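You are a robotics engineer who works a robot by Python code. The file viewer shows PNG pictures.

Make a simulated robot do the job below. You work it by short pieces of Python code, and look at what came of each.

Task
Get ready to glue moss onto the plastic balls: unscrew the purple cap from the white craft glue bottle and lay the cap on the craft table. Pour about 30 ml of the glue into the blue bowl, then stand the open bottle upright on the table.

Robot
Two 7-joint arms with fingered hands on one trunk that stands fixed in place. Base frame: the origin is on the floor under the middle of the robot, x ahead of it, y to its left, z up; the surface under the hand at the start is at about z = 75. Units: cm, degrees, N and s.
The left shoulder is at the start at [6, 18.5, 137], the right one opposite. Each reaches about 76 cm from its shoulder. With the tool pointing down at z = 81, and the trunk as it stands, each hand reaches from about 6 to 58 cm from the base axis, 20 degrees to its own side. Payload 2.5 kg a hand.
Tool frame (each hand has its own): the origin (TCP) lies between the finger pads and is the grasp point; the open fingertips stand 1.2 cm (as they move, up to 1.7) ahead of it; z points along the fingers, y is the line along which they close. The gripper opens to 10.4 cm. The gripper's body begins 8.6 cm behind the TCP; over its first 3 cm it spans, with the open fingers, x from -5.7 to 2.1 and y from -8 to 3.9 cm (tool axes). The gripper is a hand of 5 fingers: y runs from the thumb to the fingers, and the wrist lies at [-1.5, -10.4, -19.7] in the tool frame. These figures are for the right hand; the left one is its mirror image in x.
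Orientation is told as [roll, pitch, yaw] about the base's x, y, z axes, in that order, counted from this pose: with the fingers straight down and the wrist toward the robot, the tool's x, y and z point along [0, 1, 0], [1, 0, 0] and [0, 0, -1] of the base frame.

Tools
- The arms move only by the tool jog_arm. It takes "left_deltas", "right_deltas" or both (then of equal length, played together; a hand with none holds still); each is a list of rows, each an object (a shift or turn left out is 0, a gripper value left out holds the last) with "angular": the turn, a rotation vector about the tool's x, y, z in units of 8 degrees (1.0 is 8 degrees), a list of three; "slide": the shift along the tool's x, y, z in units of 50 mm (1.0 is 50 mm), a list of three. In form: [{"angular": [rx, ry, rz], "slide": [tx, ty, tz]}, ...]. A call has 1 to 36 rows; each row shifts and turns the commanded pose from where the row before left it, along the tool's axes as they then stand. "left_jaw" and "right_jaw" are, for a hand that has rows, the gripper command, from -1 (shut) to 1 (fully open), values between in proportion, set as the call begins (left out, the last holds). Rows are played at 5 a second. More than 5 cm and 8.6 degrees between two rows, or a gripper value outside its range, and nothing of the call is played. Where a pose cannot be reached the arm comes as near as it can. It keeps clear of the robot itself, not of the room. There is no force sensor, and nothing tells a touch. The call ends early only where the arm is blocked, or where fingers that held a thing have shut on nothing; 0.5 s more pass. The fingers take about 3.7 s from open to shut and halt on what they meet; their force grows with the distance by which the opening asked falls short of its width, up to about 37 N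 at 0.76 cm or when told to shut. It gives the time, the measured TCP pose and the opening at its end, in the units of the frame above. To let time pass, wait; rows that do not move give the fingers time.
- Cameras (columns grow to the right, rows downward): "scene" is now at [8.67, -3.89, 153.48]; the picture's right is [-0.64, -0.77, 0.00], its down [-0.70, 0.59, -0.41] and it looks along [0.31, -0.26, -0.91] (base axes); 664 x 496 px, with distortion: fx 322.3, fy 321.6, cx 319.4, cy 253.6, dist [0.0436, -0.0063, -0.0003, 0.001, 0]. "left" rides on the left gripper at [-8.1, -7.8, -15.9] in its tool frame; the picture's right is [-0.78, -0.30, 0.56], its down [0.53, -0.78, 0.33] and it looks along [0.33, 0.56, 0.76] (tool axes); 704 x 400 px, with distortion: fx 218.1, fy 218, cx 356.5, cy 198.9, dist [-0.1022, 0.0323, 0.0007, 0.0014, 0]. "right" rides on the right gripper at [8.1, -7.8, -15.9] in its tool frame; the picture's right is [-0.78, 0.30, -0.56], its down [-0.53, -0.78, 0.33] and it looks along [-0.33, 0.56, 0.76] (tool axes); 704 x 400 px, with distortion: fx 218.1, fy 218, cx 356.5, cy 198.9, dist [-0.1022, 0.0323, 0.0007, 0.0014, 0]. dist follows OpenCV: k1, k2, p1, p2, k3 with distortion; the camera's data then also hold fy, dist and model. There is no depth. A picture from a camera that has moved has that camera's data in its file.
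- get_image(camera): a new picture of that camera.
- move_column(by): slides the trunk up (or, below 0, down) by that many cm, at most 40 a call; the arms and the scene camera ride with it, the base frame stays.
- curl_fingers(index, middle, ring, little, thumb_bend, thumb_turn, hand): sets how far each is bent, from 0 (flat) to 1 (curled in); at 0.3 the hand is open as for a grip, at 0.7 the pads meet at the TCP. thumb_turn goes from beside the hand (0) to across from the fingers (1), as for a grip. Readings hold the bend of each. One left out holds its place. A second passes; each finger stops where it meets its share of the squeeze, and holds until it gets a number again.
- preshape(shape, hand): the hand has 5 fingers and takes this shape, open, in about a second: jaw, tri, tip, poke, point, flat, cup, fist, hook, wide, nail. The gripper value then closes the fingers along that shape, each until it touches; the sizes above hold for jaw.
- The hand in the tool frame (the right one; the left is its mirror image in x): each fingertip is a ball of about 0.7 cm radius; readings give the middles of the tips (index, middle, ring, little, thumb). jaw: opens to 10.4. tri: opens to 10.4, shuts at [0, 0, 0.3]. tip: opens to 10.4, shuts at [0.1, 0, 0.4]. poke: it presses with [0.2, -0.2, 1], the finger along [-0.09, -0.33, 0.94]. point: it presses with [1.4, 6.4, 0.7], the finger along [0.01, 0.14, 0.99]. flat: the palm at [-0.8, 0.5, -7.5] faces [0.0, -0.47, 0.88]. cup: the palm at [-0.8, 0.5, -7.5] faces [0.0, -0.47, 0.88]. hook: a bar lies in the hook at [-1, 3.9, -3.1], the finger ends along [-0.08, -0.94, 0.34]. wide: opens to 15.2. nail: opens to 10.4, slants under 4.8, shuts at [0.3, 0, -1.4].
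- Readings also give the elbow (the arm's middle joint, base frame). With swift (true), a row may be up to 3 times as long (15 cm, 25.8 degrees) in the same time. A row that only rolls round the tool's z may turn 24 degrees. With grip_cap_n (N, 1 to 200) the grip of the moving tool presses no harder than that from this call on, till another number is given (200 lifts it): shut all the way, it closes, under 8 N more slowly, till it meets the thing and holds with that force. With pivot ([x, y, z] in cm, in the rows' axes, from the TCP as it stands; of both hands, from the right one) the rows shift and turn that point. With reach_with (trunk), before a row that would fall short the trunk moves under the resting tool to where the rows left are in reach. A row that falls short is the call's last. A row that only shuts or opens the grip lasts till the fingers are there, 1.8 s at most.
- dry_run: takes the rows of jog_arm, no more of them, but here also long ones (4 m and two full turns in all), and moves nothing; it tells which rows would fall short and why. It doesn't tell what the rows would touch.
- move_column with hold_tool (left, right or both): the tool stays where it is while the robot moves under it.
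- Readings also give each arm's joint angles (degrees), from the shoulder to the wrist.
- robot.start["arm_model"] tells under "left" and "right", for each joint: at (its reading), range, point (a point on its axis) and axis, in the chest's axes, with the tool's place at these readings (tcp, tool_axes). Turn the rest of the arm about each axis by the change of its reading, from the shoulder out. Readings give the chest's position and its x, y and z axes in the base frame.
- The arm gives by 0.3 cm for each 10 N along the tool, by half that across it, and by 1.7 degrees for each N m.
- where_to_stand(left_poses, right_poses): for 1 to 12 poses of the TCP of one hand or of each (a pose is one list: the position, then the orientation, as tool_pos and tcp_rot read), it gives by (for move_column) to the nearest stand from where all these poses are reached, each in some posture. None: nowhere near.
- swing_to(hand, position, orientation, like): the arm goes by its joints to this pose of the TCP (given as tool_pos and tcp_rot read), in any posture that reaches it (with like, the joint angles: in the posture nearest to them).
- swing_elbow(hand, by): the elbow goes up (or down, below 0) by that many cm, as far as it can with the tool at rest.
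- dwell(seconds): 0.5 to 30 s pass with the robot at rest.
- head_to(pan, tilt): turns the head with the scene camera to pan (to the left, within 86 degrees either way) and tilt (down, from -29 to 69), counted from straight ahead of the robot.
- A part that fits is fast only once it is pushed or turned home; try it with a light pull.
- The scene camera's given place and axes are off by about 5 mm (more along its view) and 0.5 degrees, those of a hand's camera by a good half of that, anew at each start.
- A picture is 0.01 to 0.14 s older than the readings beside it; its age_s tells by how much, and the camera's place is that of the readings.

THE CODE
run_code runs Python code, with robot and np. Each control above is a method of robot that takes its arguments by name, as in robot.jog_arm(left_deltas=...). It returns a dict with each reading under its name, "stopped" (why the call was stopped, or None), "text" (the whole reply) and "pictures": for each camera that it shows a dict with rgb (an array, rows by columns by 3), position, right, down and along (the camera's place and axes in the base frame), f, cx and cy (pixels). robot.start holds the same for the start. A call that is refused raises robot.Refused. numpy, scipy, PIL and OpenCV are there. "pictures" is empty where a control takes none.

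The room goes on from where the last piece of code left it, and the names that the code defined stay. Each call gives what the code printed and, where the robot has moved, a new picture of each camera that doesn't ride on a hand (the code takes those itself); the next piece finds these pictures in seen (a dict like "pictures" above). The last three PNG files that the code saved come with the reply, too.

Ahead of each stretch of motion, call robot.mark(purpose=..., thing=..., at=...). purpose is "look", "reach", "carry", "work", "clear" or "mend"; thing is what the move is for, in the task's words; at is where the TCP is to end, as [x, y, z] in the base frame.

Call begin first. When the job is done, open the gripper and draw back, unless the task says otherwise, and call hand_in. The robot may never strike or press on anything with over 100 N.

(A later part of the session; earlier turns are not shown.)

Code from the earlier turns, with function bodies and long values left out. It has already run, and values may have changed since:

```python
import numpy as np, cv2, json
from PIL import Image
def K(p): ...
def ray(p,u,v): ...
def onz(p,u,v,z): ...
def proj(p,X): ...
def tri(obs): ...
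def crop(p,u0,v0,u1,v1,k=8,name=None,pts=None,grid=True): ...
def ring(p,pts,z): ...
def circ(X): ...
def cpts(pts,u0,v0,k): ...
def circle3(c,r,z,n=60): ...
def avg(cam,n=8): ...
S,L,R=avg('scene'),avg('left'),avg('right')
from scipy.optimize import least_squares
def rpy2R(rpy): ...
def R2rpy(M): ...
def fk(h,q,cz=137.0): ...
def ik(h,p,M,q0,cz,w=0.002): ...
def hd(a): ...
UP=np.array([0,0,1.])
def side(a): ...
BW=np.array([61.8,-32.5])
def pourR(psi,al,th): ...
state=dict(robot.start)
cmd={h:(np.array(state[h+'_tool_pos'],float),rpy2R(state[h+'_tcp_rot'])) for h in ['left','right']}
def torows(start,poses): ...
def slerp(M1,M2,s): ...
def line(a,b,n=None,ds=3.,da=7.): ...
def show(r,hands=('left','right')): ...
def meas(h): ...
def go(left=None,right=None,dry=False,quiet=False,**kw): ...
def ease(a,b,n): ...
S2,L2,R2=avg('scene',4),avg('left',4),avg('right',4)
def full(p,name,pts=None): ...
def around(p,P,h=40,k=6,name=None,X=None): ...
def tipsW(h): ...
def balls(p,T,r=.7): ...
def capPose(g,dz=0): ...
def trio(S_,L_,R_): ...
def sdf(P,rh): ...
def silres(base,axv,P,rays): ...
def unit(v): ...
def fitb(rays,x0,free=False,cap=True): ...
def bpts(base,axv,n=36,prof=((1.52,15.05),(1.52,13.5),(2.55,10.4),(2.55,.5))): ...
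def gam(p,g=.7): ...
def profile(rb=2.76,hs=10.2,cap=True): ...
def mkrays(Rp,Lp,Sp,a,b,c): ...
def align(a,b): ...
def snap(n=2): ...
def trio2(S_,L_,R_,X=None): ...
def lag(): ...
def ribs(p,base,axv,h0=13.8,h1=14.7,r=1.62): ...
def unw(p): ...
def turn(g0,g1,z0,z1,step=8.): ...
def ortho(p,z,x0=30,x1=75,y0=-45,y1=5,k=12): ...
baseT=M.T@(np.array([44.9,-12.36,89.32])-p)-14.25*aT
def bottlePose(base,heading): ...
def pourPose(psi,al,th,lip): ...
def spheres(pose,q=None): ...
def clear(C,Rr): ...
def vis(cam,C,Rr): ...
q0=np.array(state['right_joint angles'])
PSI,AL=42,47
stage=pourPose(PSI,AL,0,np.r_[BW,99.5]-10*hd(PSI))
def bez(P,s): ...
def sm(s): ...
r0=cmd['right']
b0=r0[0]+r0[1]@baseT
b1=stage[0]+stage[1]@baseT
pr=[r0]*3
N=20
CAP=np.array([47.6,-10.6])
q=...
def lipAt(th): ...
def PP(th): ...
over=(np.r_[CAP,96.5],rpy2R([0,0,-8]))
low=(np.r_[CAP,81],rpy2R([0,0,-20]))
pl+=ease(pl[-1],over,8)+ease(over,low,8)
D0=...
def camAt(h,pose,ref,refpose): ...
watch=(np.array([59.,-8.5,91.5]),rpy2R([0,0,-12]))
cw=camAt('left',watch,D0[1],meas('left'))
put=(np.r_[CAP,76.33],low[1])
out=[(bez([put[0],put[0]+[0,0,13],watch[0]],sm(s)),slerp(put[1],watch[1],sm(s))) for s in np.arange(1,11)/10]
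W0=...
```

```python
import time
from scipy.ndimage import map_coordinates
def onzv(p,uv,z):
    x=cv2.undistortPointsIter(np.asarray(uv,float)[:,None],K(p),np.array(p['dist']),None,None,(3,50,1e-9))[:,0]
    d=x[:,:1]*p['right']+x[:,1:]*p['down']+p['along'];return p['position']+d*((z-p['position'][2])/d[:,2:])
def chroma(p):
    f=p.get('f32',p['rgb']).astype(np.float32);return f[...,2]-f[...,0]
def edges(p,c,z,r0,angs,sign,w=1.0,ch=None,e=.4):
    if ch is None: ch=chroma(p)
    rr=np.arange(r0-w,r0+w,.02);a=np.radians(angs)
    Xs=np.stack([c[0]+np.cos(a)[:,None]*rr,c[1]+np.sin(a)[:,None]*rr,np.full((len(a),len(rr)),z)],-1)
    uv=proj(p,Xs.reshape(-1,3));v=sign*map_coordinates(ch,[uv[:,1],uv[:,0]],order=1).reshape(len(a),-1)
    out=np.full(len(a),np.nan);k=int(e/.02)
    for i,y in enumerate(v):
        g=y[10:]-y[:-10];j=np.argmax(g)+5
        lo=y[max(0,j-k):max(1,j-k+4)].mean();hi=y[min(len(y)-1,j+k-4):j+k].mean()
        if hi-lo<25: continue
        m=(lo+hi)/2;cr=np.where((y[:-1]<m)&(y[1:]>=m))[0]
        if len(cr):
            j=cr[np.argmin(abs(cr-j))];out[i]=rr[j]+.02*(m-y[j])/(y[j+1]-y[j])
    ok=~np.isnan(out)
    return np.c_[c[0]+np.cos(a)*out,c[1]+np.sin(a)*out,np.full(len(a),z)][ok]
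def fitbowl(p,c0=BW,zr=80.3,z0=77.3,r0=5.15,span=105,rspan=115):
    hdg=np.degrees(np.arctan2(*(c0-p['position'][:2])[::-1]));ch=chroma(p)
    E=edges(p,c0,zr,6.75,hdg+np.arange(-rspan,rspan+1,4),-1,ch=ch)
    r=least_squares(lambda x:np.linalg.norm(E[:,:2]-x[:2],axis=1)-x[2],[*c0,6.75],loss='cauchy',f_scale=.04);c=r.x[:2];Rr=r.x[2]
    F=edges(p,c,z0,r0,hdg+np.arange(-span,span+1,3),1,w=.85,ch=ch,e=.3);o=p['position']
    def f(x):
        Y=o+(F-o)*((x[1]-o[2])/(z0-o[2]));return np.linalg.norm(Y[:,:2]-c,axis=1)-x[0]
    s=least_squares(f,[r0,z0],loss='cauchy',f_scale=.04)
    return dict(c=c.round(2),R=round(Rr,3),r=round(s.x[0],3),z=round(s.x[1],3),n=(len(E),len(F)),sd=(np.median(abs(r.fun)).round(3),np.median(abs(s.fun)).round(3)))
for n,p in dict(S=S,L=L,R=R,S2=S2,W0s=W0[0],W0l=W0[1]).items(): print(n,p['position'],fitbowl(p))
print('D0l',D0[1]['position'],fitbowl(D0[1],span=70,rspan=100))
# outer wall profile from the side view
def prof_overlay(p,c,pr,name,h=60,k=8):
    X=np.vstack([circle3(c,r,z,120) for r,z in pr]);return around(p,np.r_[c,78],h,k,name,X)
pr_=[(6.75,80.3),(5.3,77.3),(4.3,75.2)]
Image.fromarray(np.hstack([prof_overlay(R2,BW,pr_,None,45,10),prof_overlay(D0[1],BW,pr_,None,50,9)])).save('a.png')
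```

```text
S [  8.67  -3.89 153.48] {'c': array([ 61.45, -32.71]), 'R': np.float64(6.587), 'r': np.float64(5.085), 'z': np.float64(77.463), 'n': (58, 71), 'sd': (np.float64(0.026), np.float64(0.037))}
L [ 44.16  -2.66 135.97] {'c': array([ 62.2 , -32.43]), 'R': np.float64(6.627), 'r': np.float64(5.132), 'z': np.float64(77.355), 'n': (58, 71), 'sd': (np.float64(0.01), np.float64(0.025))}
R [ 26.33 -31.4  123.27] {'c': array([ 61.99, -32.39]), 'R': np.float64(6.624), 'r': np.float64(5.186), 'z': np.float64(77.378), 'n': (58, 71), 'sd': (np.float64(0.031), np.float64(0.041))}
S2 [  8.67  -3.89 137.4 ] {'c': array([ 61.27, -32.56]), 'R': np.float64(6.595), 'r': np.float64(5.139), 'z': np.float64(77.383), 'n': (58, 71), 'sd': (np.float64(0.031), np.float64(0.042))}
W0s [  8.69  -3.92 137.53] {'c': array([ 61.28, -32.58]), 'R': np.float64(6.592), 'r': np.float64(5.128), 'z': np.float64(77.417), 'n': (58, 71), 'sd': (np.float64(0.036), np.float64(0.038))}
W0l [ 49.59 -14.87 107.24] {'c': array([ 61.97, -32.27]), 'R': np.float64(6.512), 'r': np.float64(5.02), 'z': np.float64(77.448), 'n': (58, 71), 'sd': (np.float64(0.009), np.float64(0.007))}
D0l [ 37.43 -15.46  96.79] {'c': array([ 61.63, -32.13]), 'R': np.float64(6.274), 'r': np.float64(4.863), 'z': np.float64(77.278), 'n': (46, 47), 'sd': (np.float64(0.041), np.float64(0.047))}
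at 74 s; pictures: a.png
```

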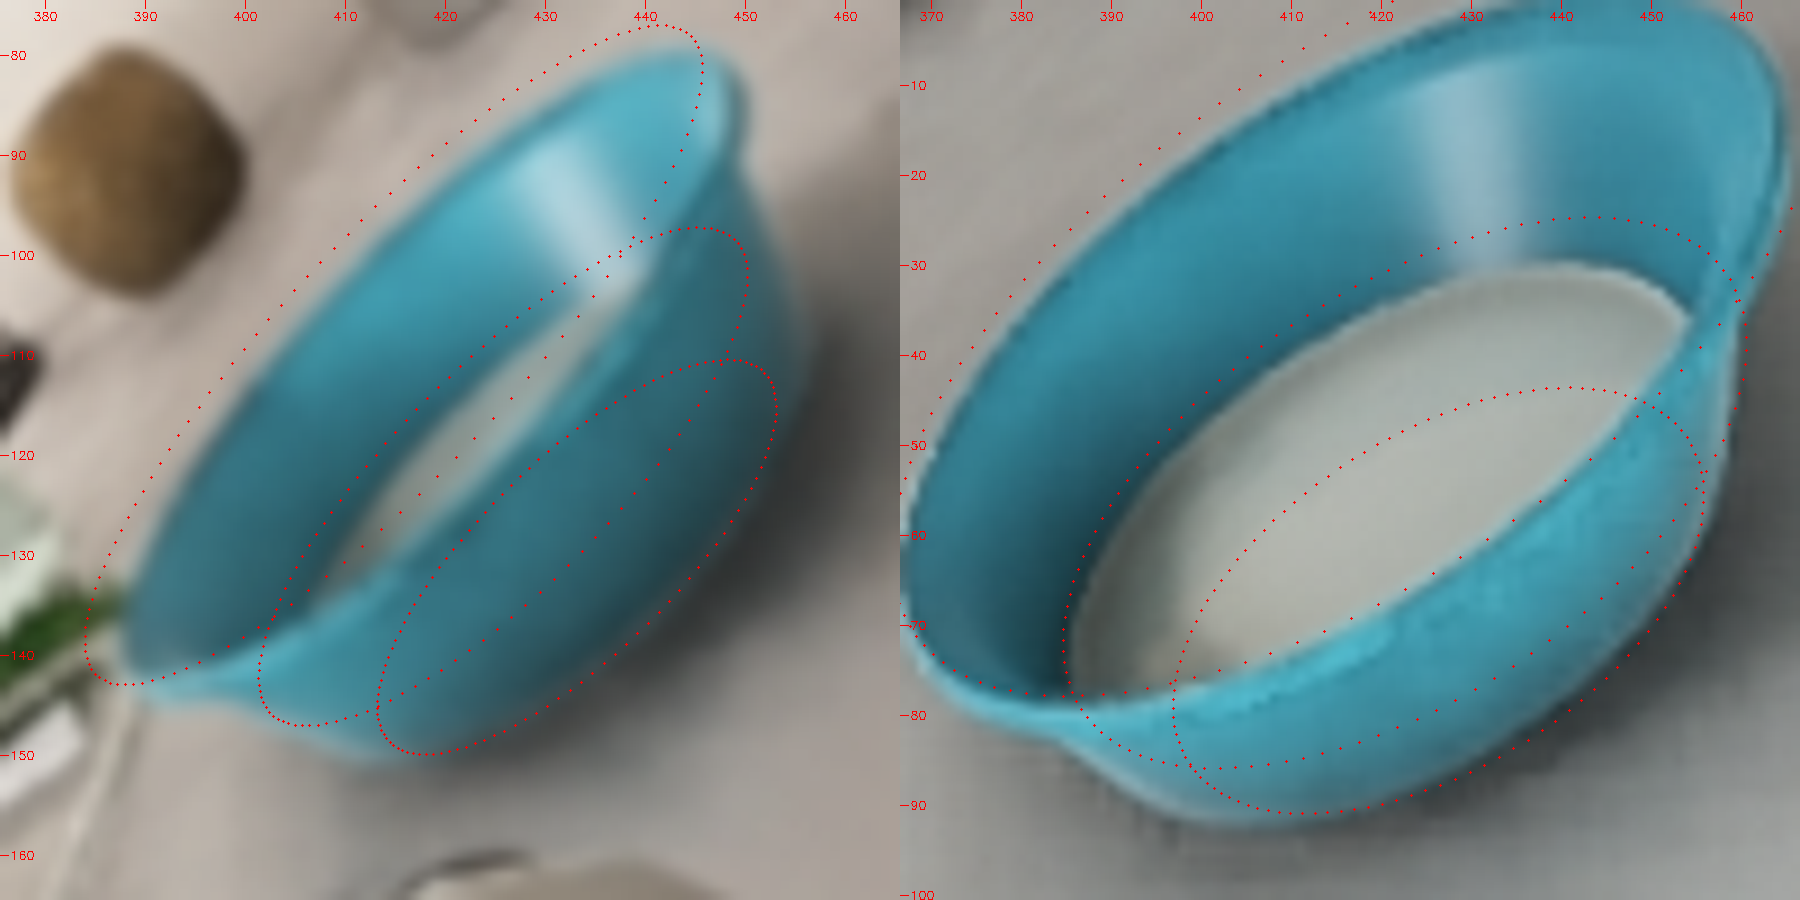

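```python
BW2=np.array([62.1,-32.5])
def gauge(p): return fitbowl(p,BW2,79.9,77.15,5.15)
g0=gauge(W0[1]);print(g0)
def vol(p):
    g=gauge(p);return np.pi*((g['r']+g0['r'])/2)**2*(g['z']-g0['z']),g
t0=time.time();vs=[vol(robot.get_image(camera='left')['pictures']['left'])[0] for i in range(6)];print(np.array(vs),(time.time()-t0)/6)
hh=np.arange(.12,14.8,.05);rr_=np.interp(hh,[0,.5,10.2,12.85,14.8],[2.3,2.66,2.66,1.33,1.33])
def capac(th):
    x=np.clip((1.33-(14.8-hh)/np.tan(np.radians(th)))/rr_,-1,1);return (rr_**2*(np.arccos(x)-x*np.sqrt(1-x*x))).sum()*.05
print([(t,round(capac(t))) for t in [1,30,40,50,55,60,65,70,75,80,85,90,95,100]])
pp=[PP(45*sm(s)) for s in np.arange(1,12)/11]
robot.mark(purpose='work',thing='glue into the blue bowl',at=PP(75)[0].tolist())
go(right=pp);th=45
W1=snap(2);print(vol(W1[1]))
full(W1[1],'a.png',proj(W1[1],[lipAt(th)-UP*d for d in np.arange(0,lipAt(th)[2]-77,.5)]));full(W1[2],'b.png',proj(W1[2],[lipAt(th)-UP*d for d in np.arange(0,lipAt(th)[2]-77,.5)]))
```

```text
{'c': array([ 62.16, -32.53]), 'R': np.float64(6.609), 'r': np.float64(5.095), 'z': np.float64(77.003), 'n': (58, 71), 'sd': (np.float64(0.011), np.float64(0.008))}
[-0.08  0.08  0.24 -1.31  0.57 -0.57] 0.535561998685201
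[(1, 269), (30, 265), (40, 263), (50, 258), (55, 253), (60, 245), (65, 234), (70, 216), (75, 186), (80, 141), (85, 93), (90, 48), (95, 13), (100, 2)]
t 77.0 stopped None chest [0.05, 0.08, 121.07]
left [59.03, -8.5, 91.42] [-0.1, -0.2, -11.9] w 4.66 q [78.9, -4.0, -94.2, 48.8, 54.2, -54.4, 53.8] el [32.22, 14.55, 115.57] 
   tips [[-0.89, 3.01, 0.35], [0.87, 3.05, 0.41], [2.52, -0.61, -5.5], [3.62, -0.71, -6.18], [-0.03, -3.22, 0.3]] [0.52, 0.52, 0.95, 0.96, 0.53, 1.0] | cmd [59.  -8.5 91.5] [  0.   0. -12.]
right [60.09, -38.51, 86.28] [61.2, -37.7, -80.3] w 0.69 q [48.2, 36.4, -98.6, 51.2, 143.6, 71.0, 6.5] el [23.34, -33.07, 105.54] 
   tips [[1.02, 1.39, -0.08], [-1.09, -0.73, -1.71], [-2.53, -0.64, -1.85], [-4.52, 2.99, -1.06], [0.51, -0.66, -0.58]] [0.7, 0.79, 0.79, 0.53, 0.58, 0.99] | cmd [ 59.95 -38.56  86.1 ] [ 61.23 -37.65 -80.34]
(np.float64(-0.32576270326789214), {'c': array([ 62.26, -32.21]), 'R': np.float64(6.589), 'r': np.float64(5.088), 'z': np.float64(76.999), 'n': (58, 71), 'sd': (np.float64(0.012), np.float64(0.01))})
at 77 s; pictures: scene, a.png, b.png
```

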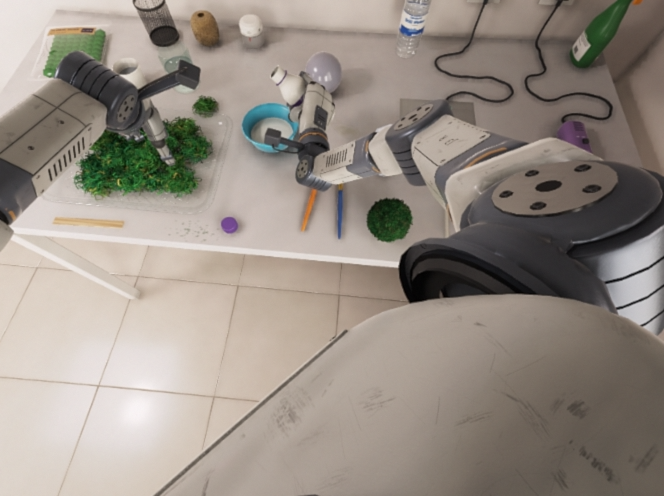

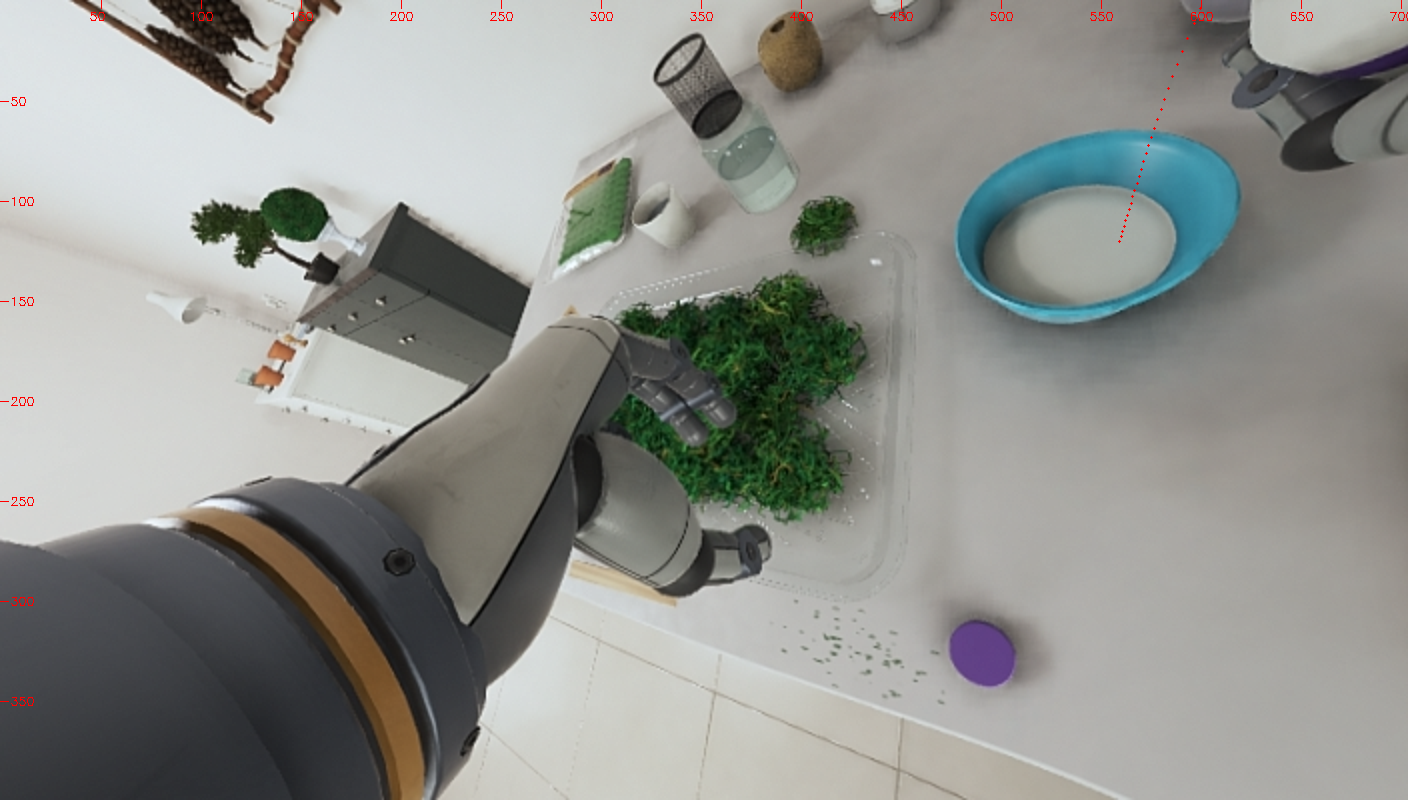

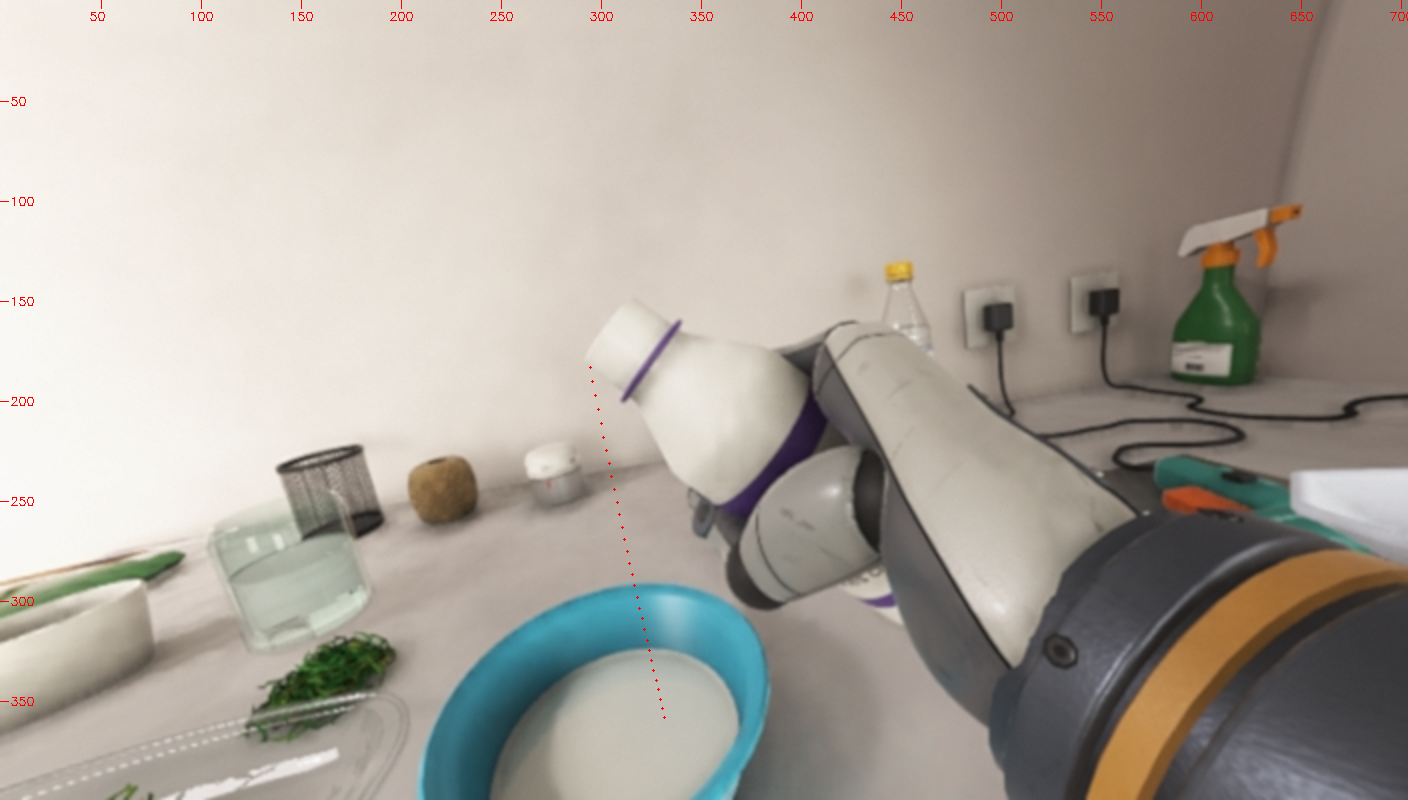

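```python
from scipy.ndimage import median_filter
def stream(p,c):
    hdg=np.degrees(np.arctan2(*(c-p['position'][:2])[::-1]));a=np.radians(hdg+np.arange(-55,55,.7));ch=chroma(p);out=[]
    for r,z in [(5.4,77.9),(5.65,78.6),(5.9,79.2)]:
        uv=proj(p,np.c_[c[0]+r*np.cos(a),c[1]+r*np.sin(a),np.full(len(a),z)]);y=map_coordinates(ch,[uv[:,1],uv[:,0]],order=1)
        k=14;d=np.minimum(y[:-2*k],y[2*k:])-y[k:-k];out.append(d.max())
    return float(np.median(out))
LOG=[]
def check():
    r=robot.get_image(camera='left');p=r['pictures']['left'];v,g=vol(p);s=stream(p,g['c'])
    LOG.append((r.get('t',state['t']),th,v,s,p));print('t',LOG[-1][0],'th',round(th,1),'V %.1f'%v,'stream %.1f'%s,'r',g['r'],'R',g['R'],g['n'],g['sd'][0],g['sd'][1]);return v,s
def tilt(t2,n=None):
    global th
    if n is None: n=int(max(1,np.ceil(abs(t2-th)/2.5)))
    r=go(right=[PP(th+(t2-th)*s) for s in np.arange(1,n+1)/n],quiet=True);th=t2;return r
print(stream(W1[1],np.array([62.26,-32.21])))
v,s0=check()
for t2 in [56,62,66.5,69.8,72.2,74.2,75.8,77.2,78.6,80]:
    r=tilt(t2);v,s=check()
    if r['stopped'] or v>2.5 or s>s0+10: break
Rn=robot.get_image(camera='right')['pictures']['right']
crop(LOG[-1][4],460,0,704,180,5,'a.png');crop(Rn,160,130,460,380,4,'b.png')
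```

```text
9.422691345214844
t 77.0 th 45 V -0.7 stream 10.1 r 5.092 R 6.588 (58, 71) 0.01 0.014
t 78.4 th 56 V -1.1 stream 11.5 r 5.094 R 6.588 (58, 71) 0.009 0.011
t 79.5 th 62 V -1.7 stream 11.4 r 5.093 R 6.583 (58, 71) 0.011 0.01
t 80.6 th 66.5 V -1.5 stream 12.0 r 5.095 R 6.589 (58, 71) 0.011 0.01
t 81.5 th 69.8 V -2.5 stream 10.5 r 5.105 R 6.586 (58, 71) 0.011 0.013
t 82.0 th 72.2 V -2.2 stream 10.1 r 5.1 R 6.587 (58, 71) 0.01 0.011
t 82.8 th 74.2 V -1.1 stream 11.6 r 5.093 R 6.588 (58, 71) 0.009 0.01
t 83.3 th 75.8 V -1.1 stream 10.7 r 5.09 R 6.587 (58, 71) 0.01 0.01
t 84.0 th 77.2 V -0.7 stream 11.6 r 5.093 R 6.59 (58, 71) 0.009 0.012
t 84.5 th 78.6 V -1.1 stream 11.5 r 5.094 R 6.591 (58, 71) 0.009 0.011
t 85.2 th 80 V -1.4 stream 10.6 r 5.096 R 6.589 (58, 71) 0.008 0.014
at 85 s; pictures: scene, a.png, b.png
```

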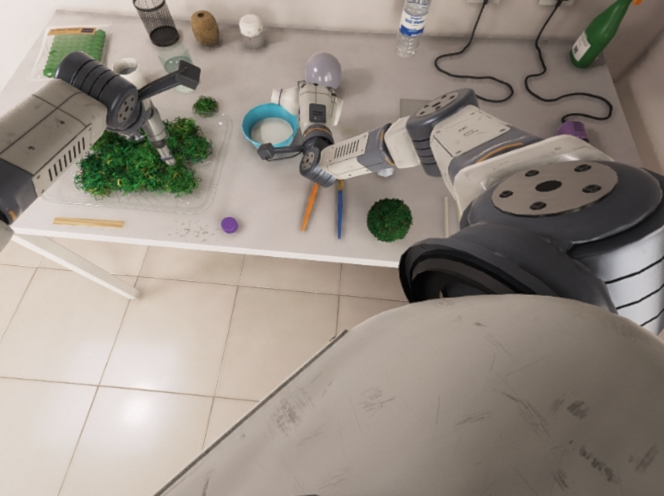

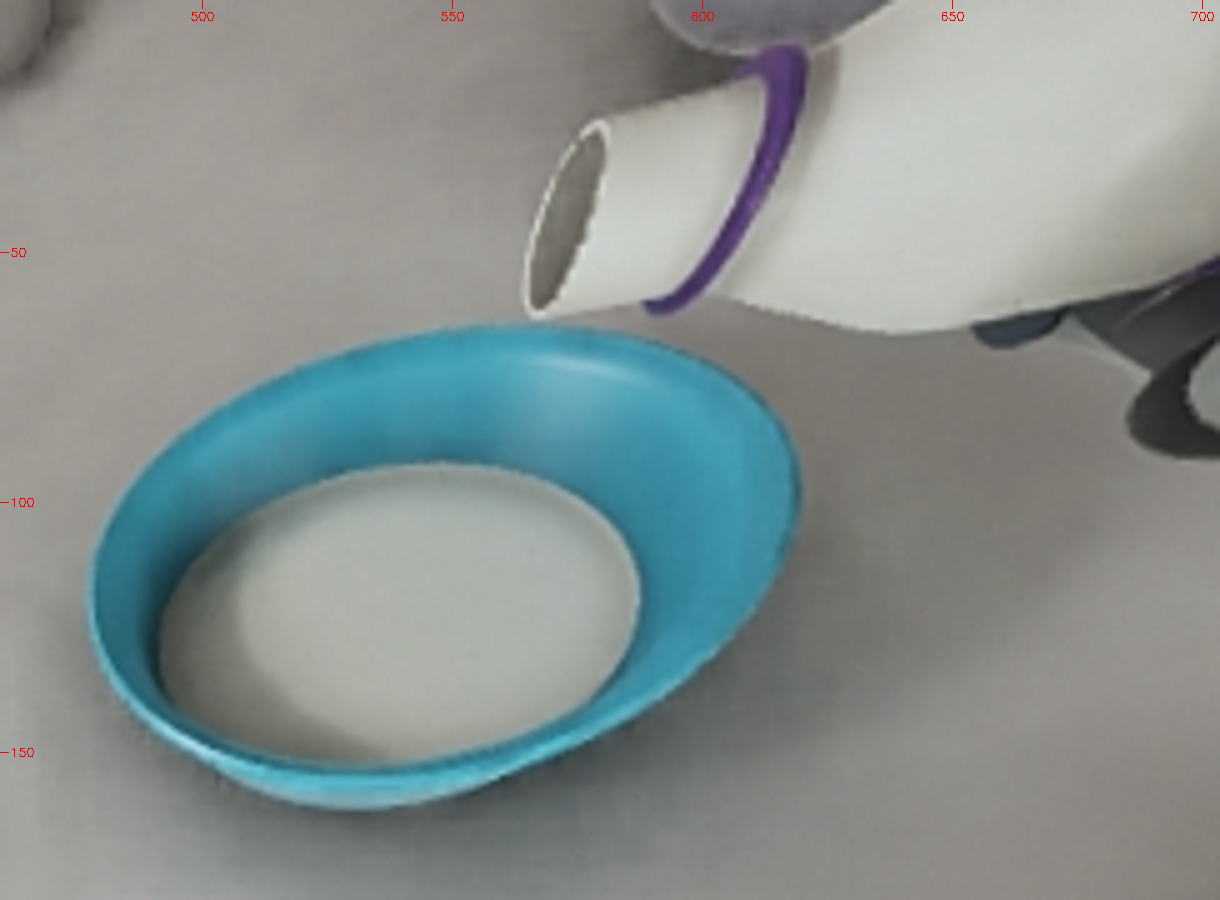

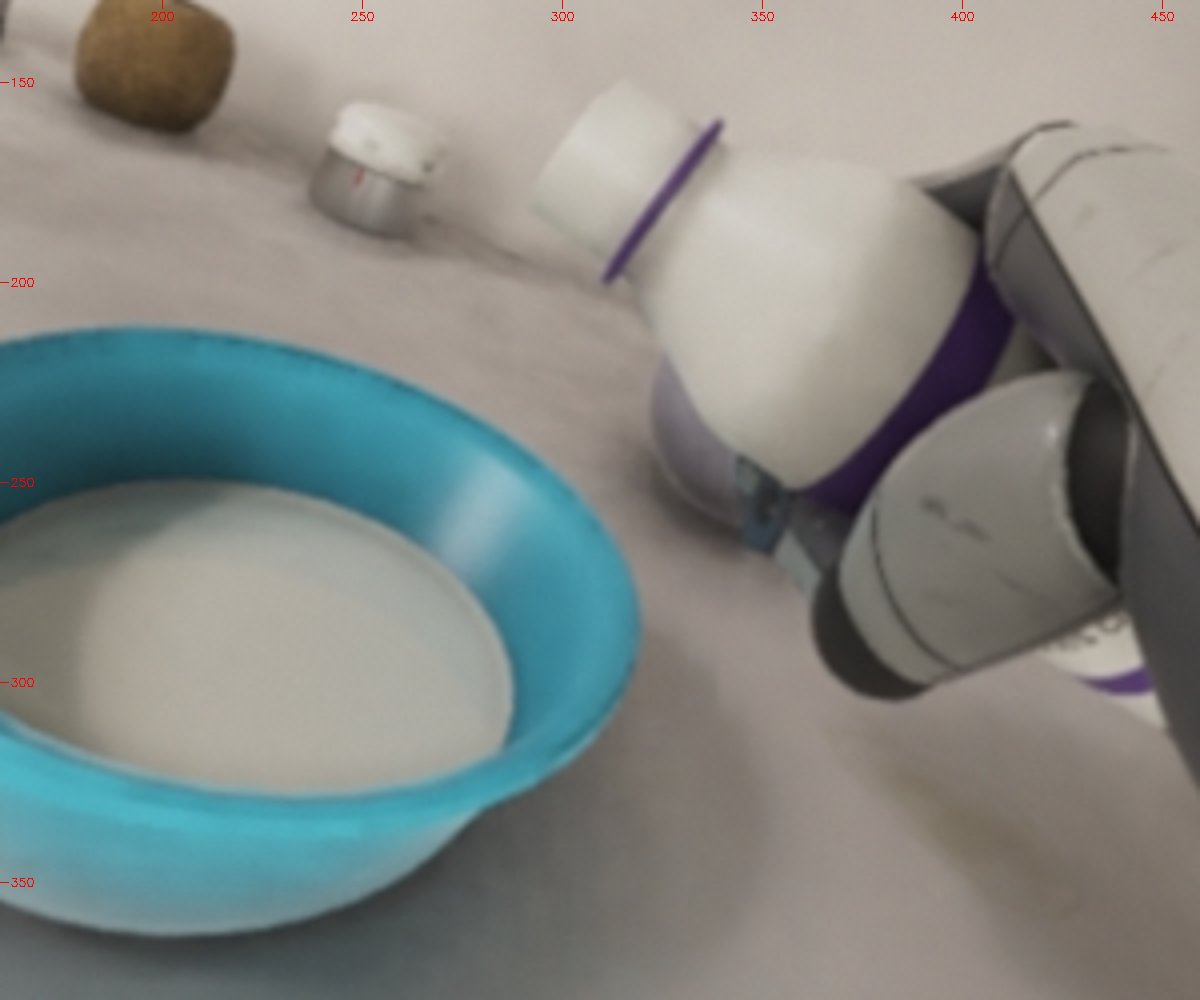

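```python
V0=np.mean([l[2] for l in LOG]);print('V0',V0);s0=11
base_imgs=[l[4] for l in LOG[-6:]]
for t2 in np.arange(81.5,92.1,1.5):
    r=tilt(t2);v,s=check()
    if r['stopped'] or v-V0>2.5 or s>s0+8: break
Rn=robot.get_image(camera='right')['pictures']['right']
crop(LOG[-1][4],460,0,704,180,5,'a.png');crop(Rn,160,130,460,380,4,'b.png')
```

```text
V0 -1.349709208735072
t 87.6 th 81.5 V -0.7 stream 10.3 r 5.092 R 6.59 (58, 71) 0.008 0.012
t 88.3 th 83.0 V 0.0 stream 10.9 r 5.091 R 6.591 (58, 71) 0.01 0.01
t 88.9 th 84.5 V -4.5 stream 26.2 r 5.052 R 6.591 (57, 70) 0.01 0.009
at 89 s; pictures: scene, a.png, b.png
```

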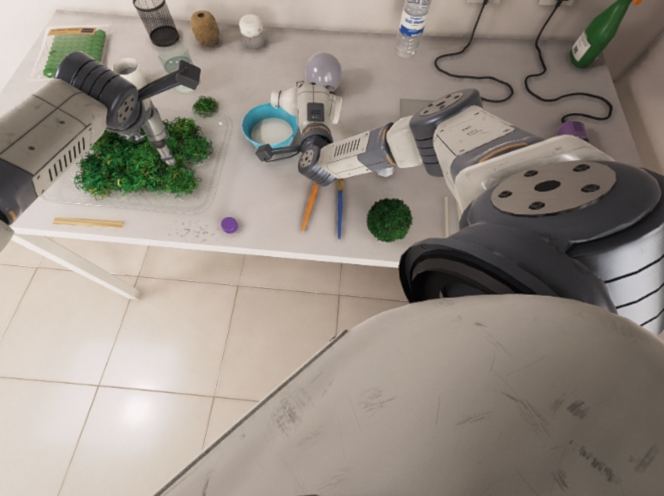

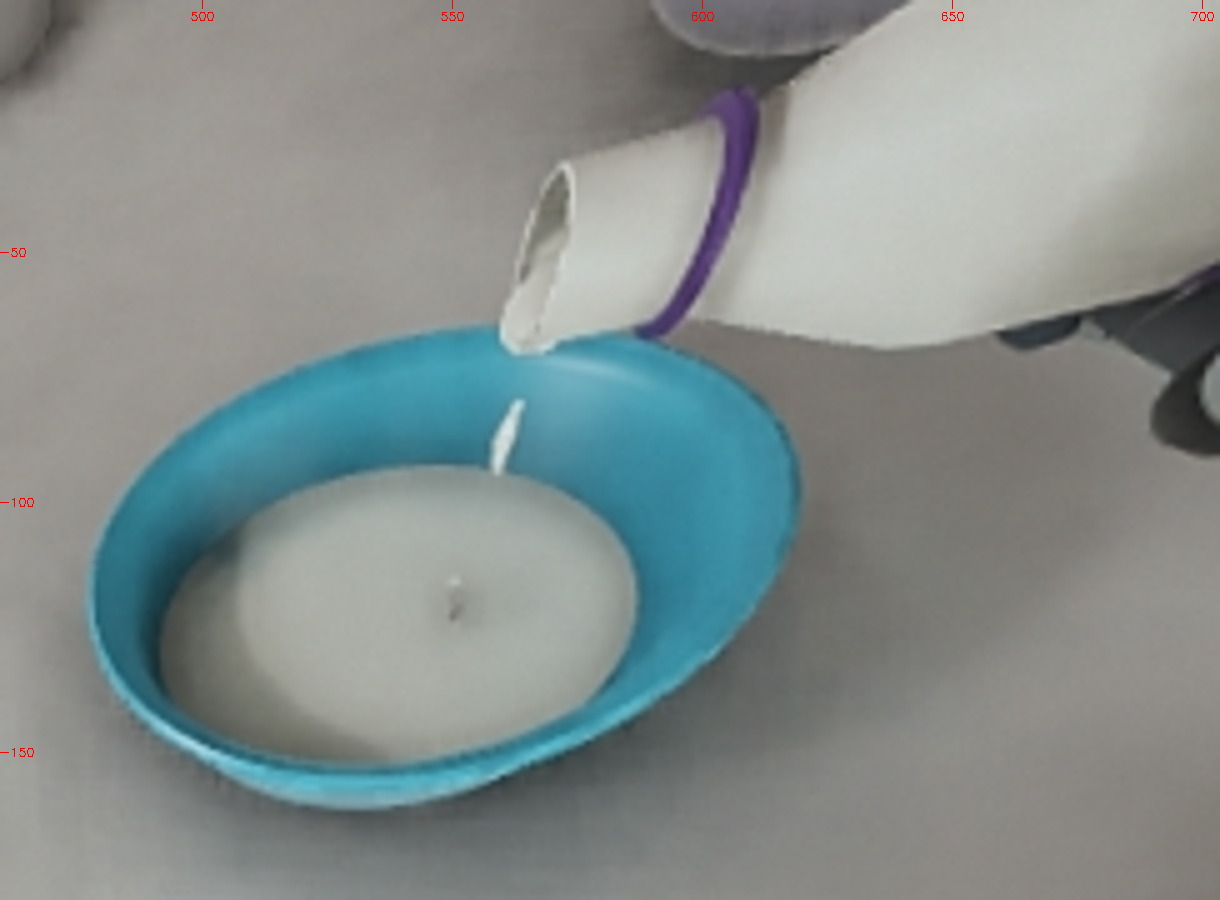

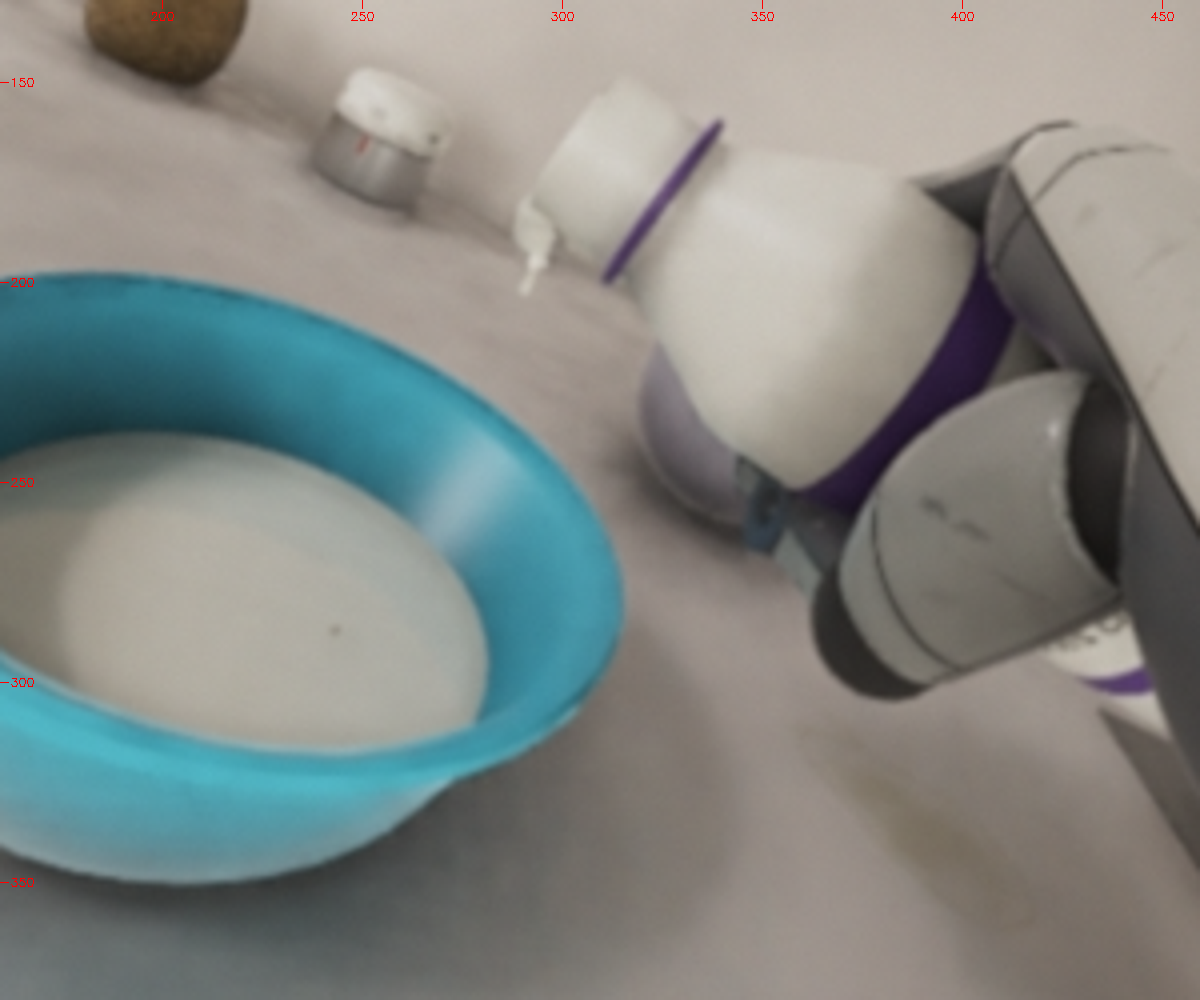

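```python
V1=-4.7
v,s=check();i0=len(LOG)-1
def rate(n=3):
    l=LOG[max(i0-1,len(LOG)-n):];t=np.array([x[0] for x in l]);y=np.array([x[2] for x in l])
    return np.polyfit(t,y,1)[0] if np.ptp(t)>.3 else 0.
for i in range(8):
    if v-V1>9: break
    if rate()<1.8 and th<88.4: r=tilt(th+1)
    else: r=robot.dwell(seconds=0.5);state.update(r)
    v,s=check()
Rn=robot.get_image(camera='right')['pictures']['right']
crop(LOG[-1][4],460,0,704,180,4,'a.png');crop(Rn,160,130,460,380,3,'b.png')
```

```text
t 88.9 th 84.5 V -0.2 stream 58.4 r 5.083 R 6.591 (56, 71) 0.01 0.011
t 92.3 th 85.5 V 2.3 stream 13.1 r 5.085 R 6.593 (56, 71) 0.011 0.012
t 92.8 th 86.5 V 4.2 stream 20.7 r 5.086 R 6.595 (56, 70) 0.01 0.013
t 93.3 th 87.5 V 5.5 stream 83.2 r 5.094 R 6.593 (56, 70) 0.008 0.015
at 93 s; pictures: scene, a.png, b.png
```

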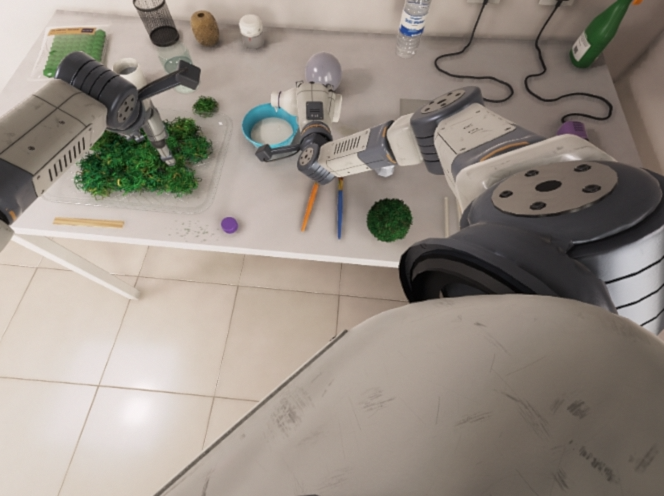

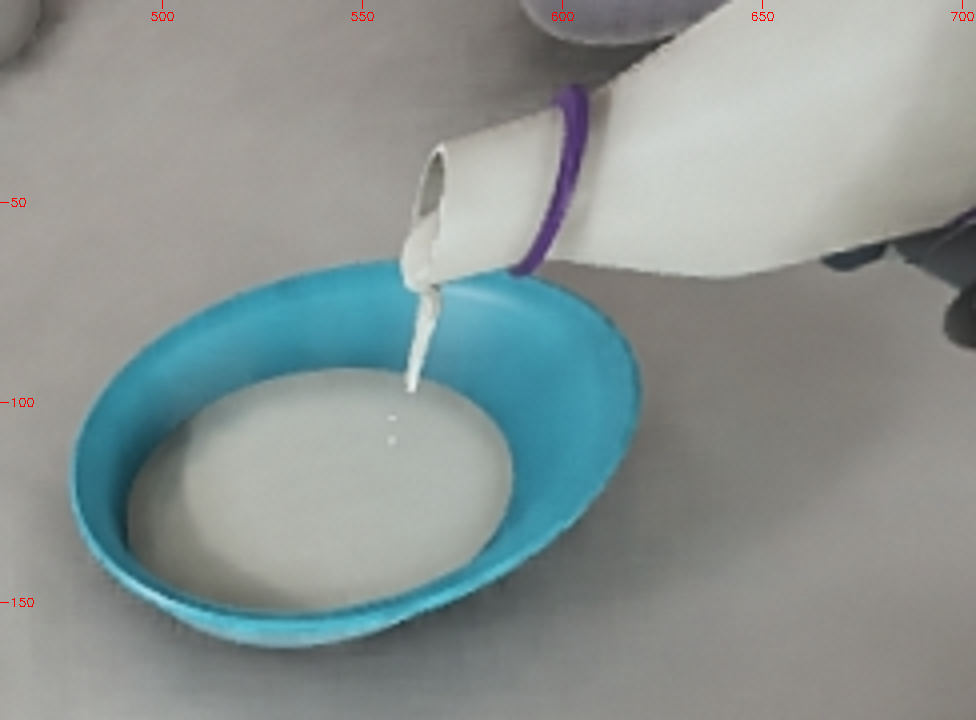

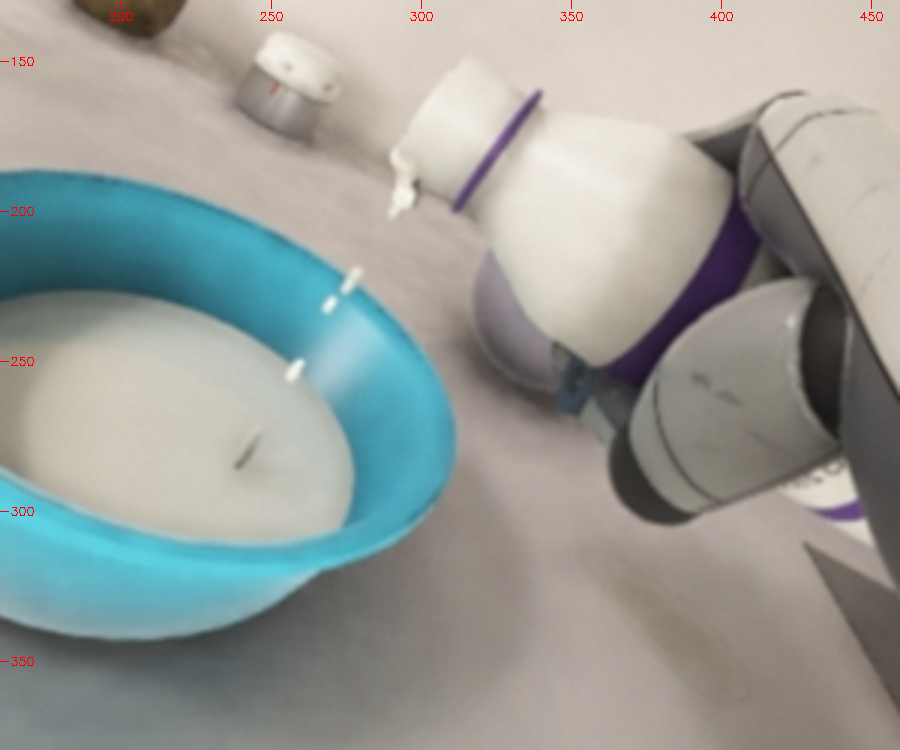

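```python
v,s=check();i0=len(LOG)+1
for i in range(30):
    rt=3. if i<3 else float(np.clip(rate(3),0,6))
    if v+0.8*rt>=25.5: break
    if i>=3 and rt<1.6 and th<92 and v<22: r=tilt(th+0.7)
    else: r=robot.dwell(seconds=0.5);state.update(r)
    v,s=check()
go(right=[PP(t) for t in [th-5,th-12,th-19,th-25,th-28]],quiet=True);th=th-28
v,s=check()
r=robot.dwell(seconds=1.5);state.update(r)
v,s=check()
W2=snap(4);print(vol(W2[1]))
crop(W2[1],460,0,704,180,5,'a.png');crop(W2[2],160,130,460,400,4,'b.png')
```

```text
t 93.3 th 87.5 V 16.4 stream 67.3 r 5.123 R 6.593 (56, 71) 0.01 0.01
t 96.5 th 87.5 V 17.7 stream 70.5 r 5.133 R 6.591 (55, 71) 0.008 0.012
t 97.1 th 87.5 V 19.8 stream 11.1 r 5.14 R 6.592 (56, 71) 0.009 0.01
t 97.7 th 87.5 V 20.7 stream 30.0 r 5.144 R 6.593 (54, 71) 0.008 0.011
t 98.3 th 87.5 V 21.8 stream 78.1 r 5.151 R 6.592 (55, 71) 0.008 0.009
t 99.0 th 87.5 V 23.2 stream 19.1 r 5.158 R 6.594 (55, 71) 0.008 0.012
t 99.6 th 87.5 V 24.3 stream 81.9 r 5.164 R 6.592 (55, 70) 0.007 0.011
t 101.1 th 59.5 V 25.3 stream 12.4 r 5.17 R 6.588 (58, 71) 0.011 0.011
t 102.7 th 59.5 V 25.7 stream 12.1 r 5.172 R 6.586 (58, 71) 0.01 0.012
(np.float64(25.34355974052914), {'c': array([ 62.26, -32.21]), 'R': np.float64(6.586), 'r': np.float64(5.174), 'z': np.float64(77.309), 'n': (58, 71), 'sd': (np.float64(0.01), np.float64(0.009))})
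at 103 s; pictures: scene, a.png, b.png
```

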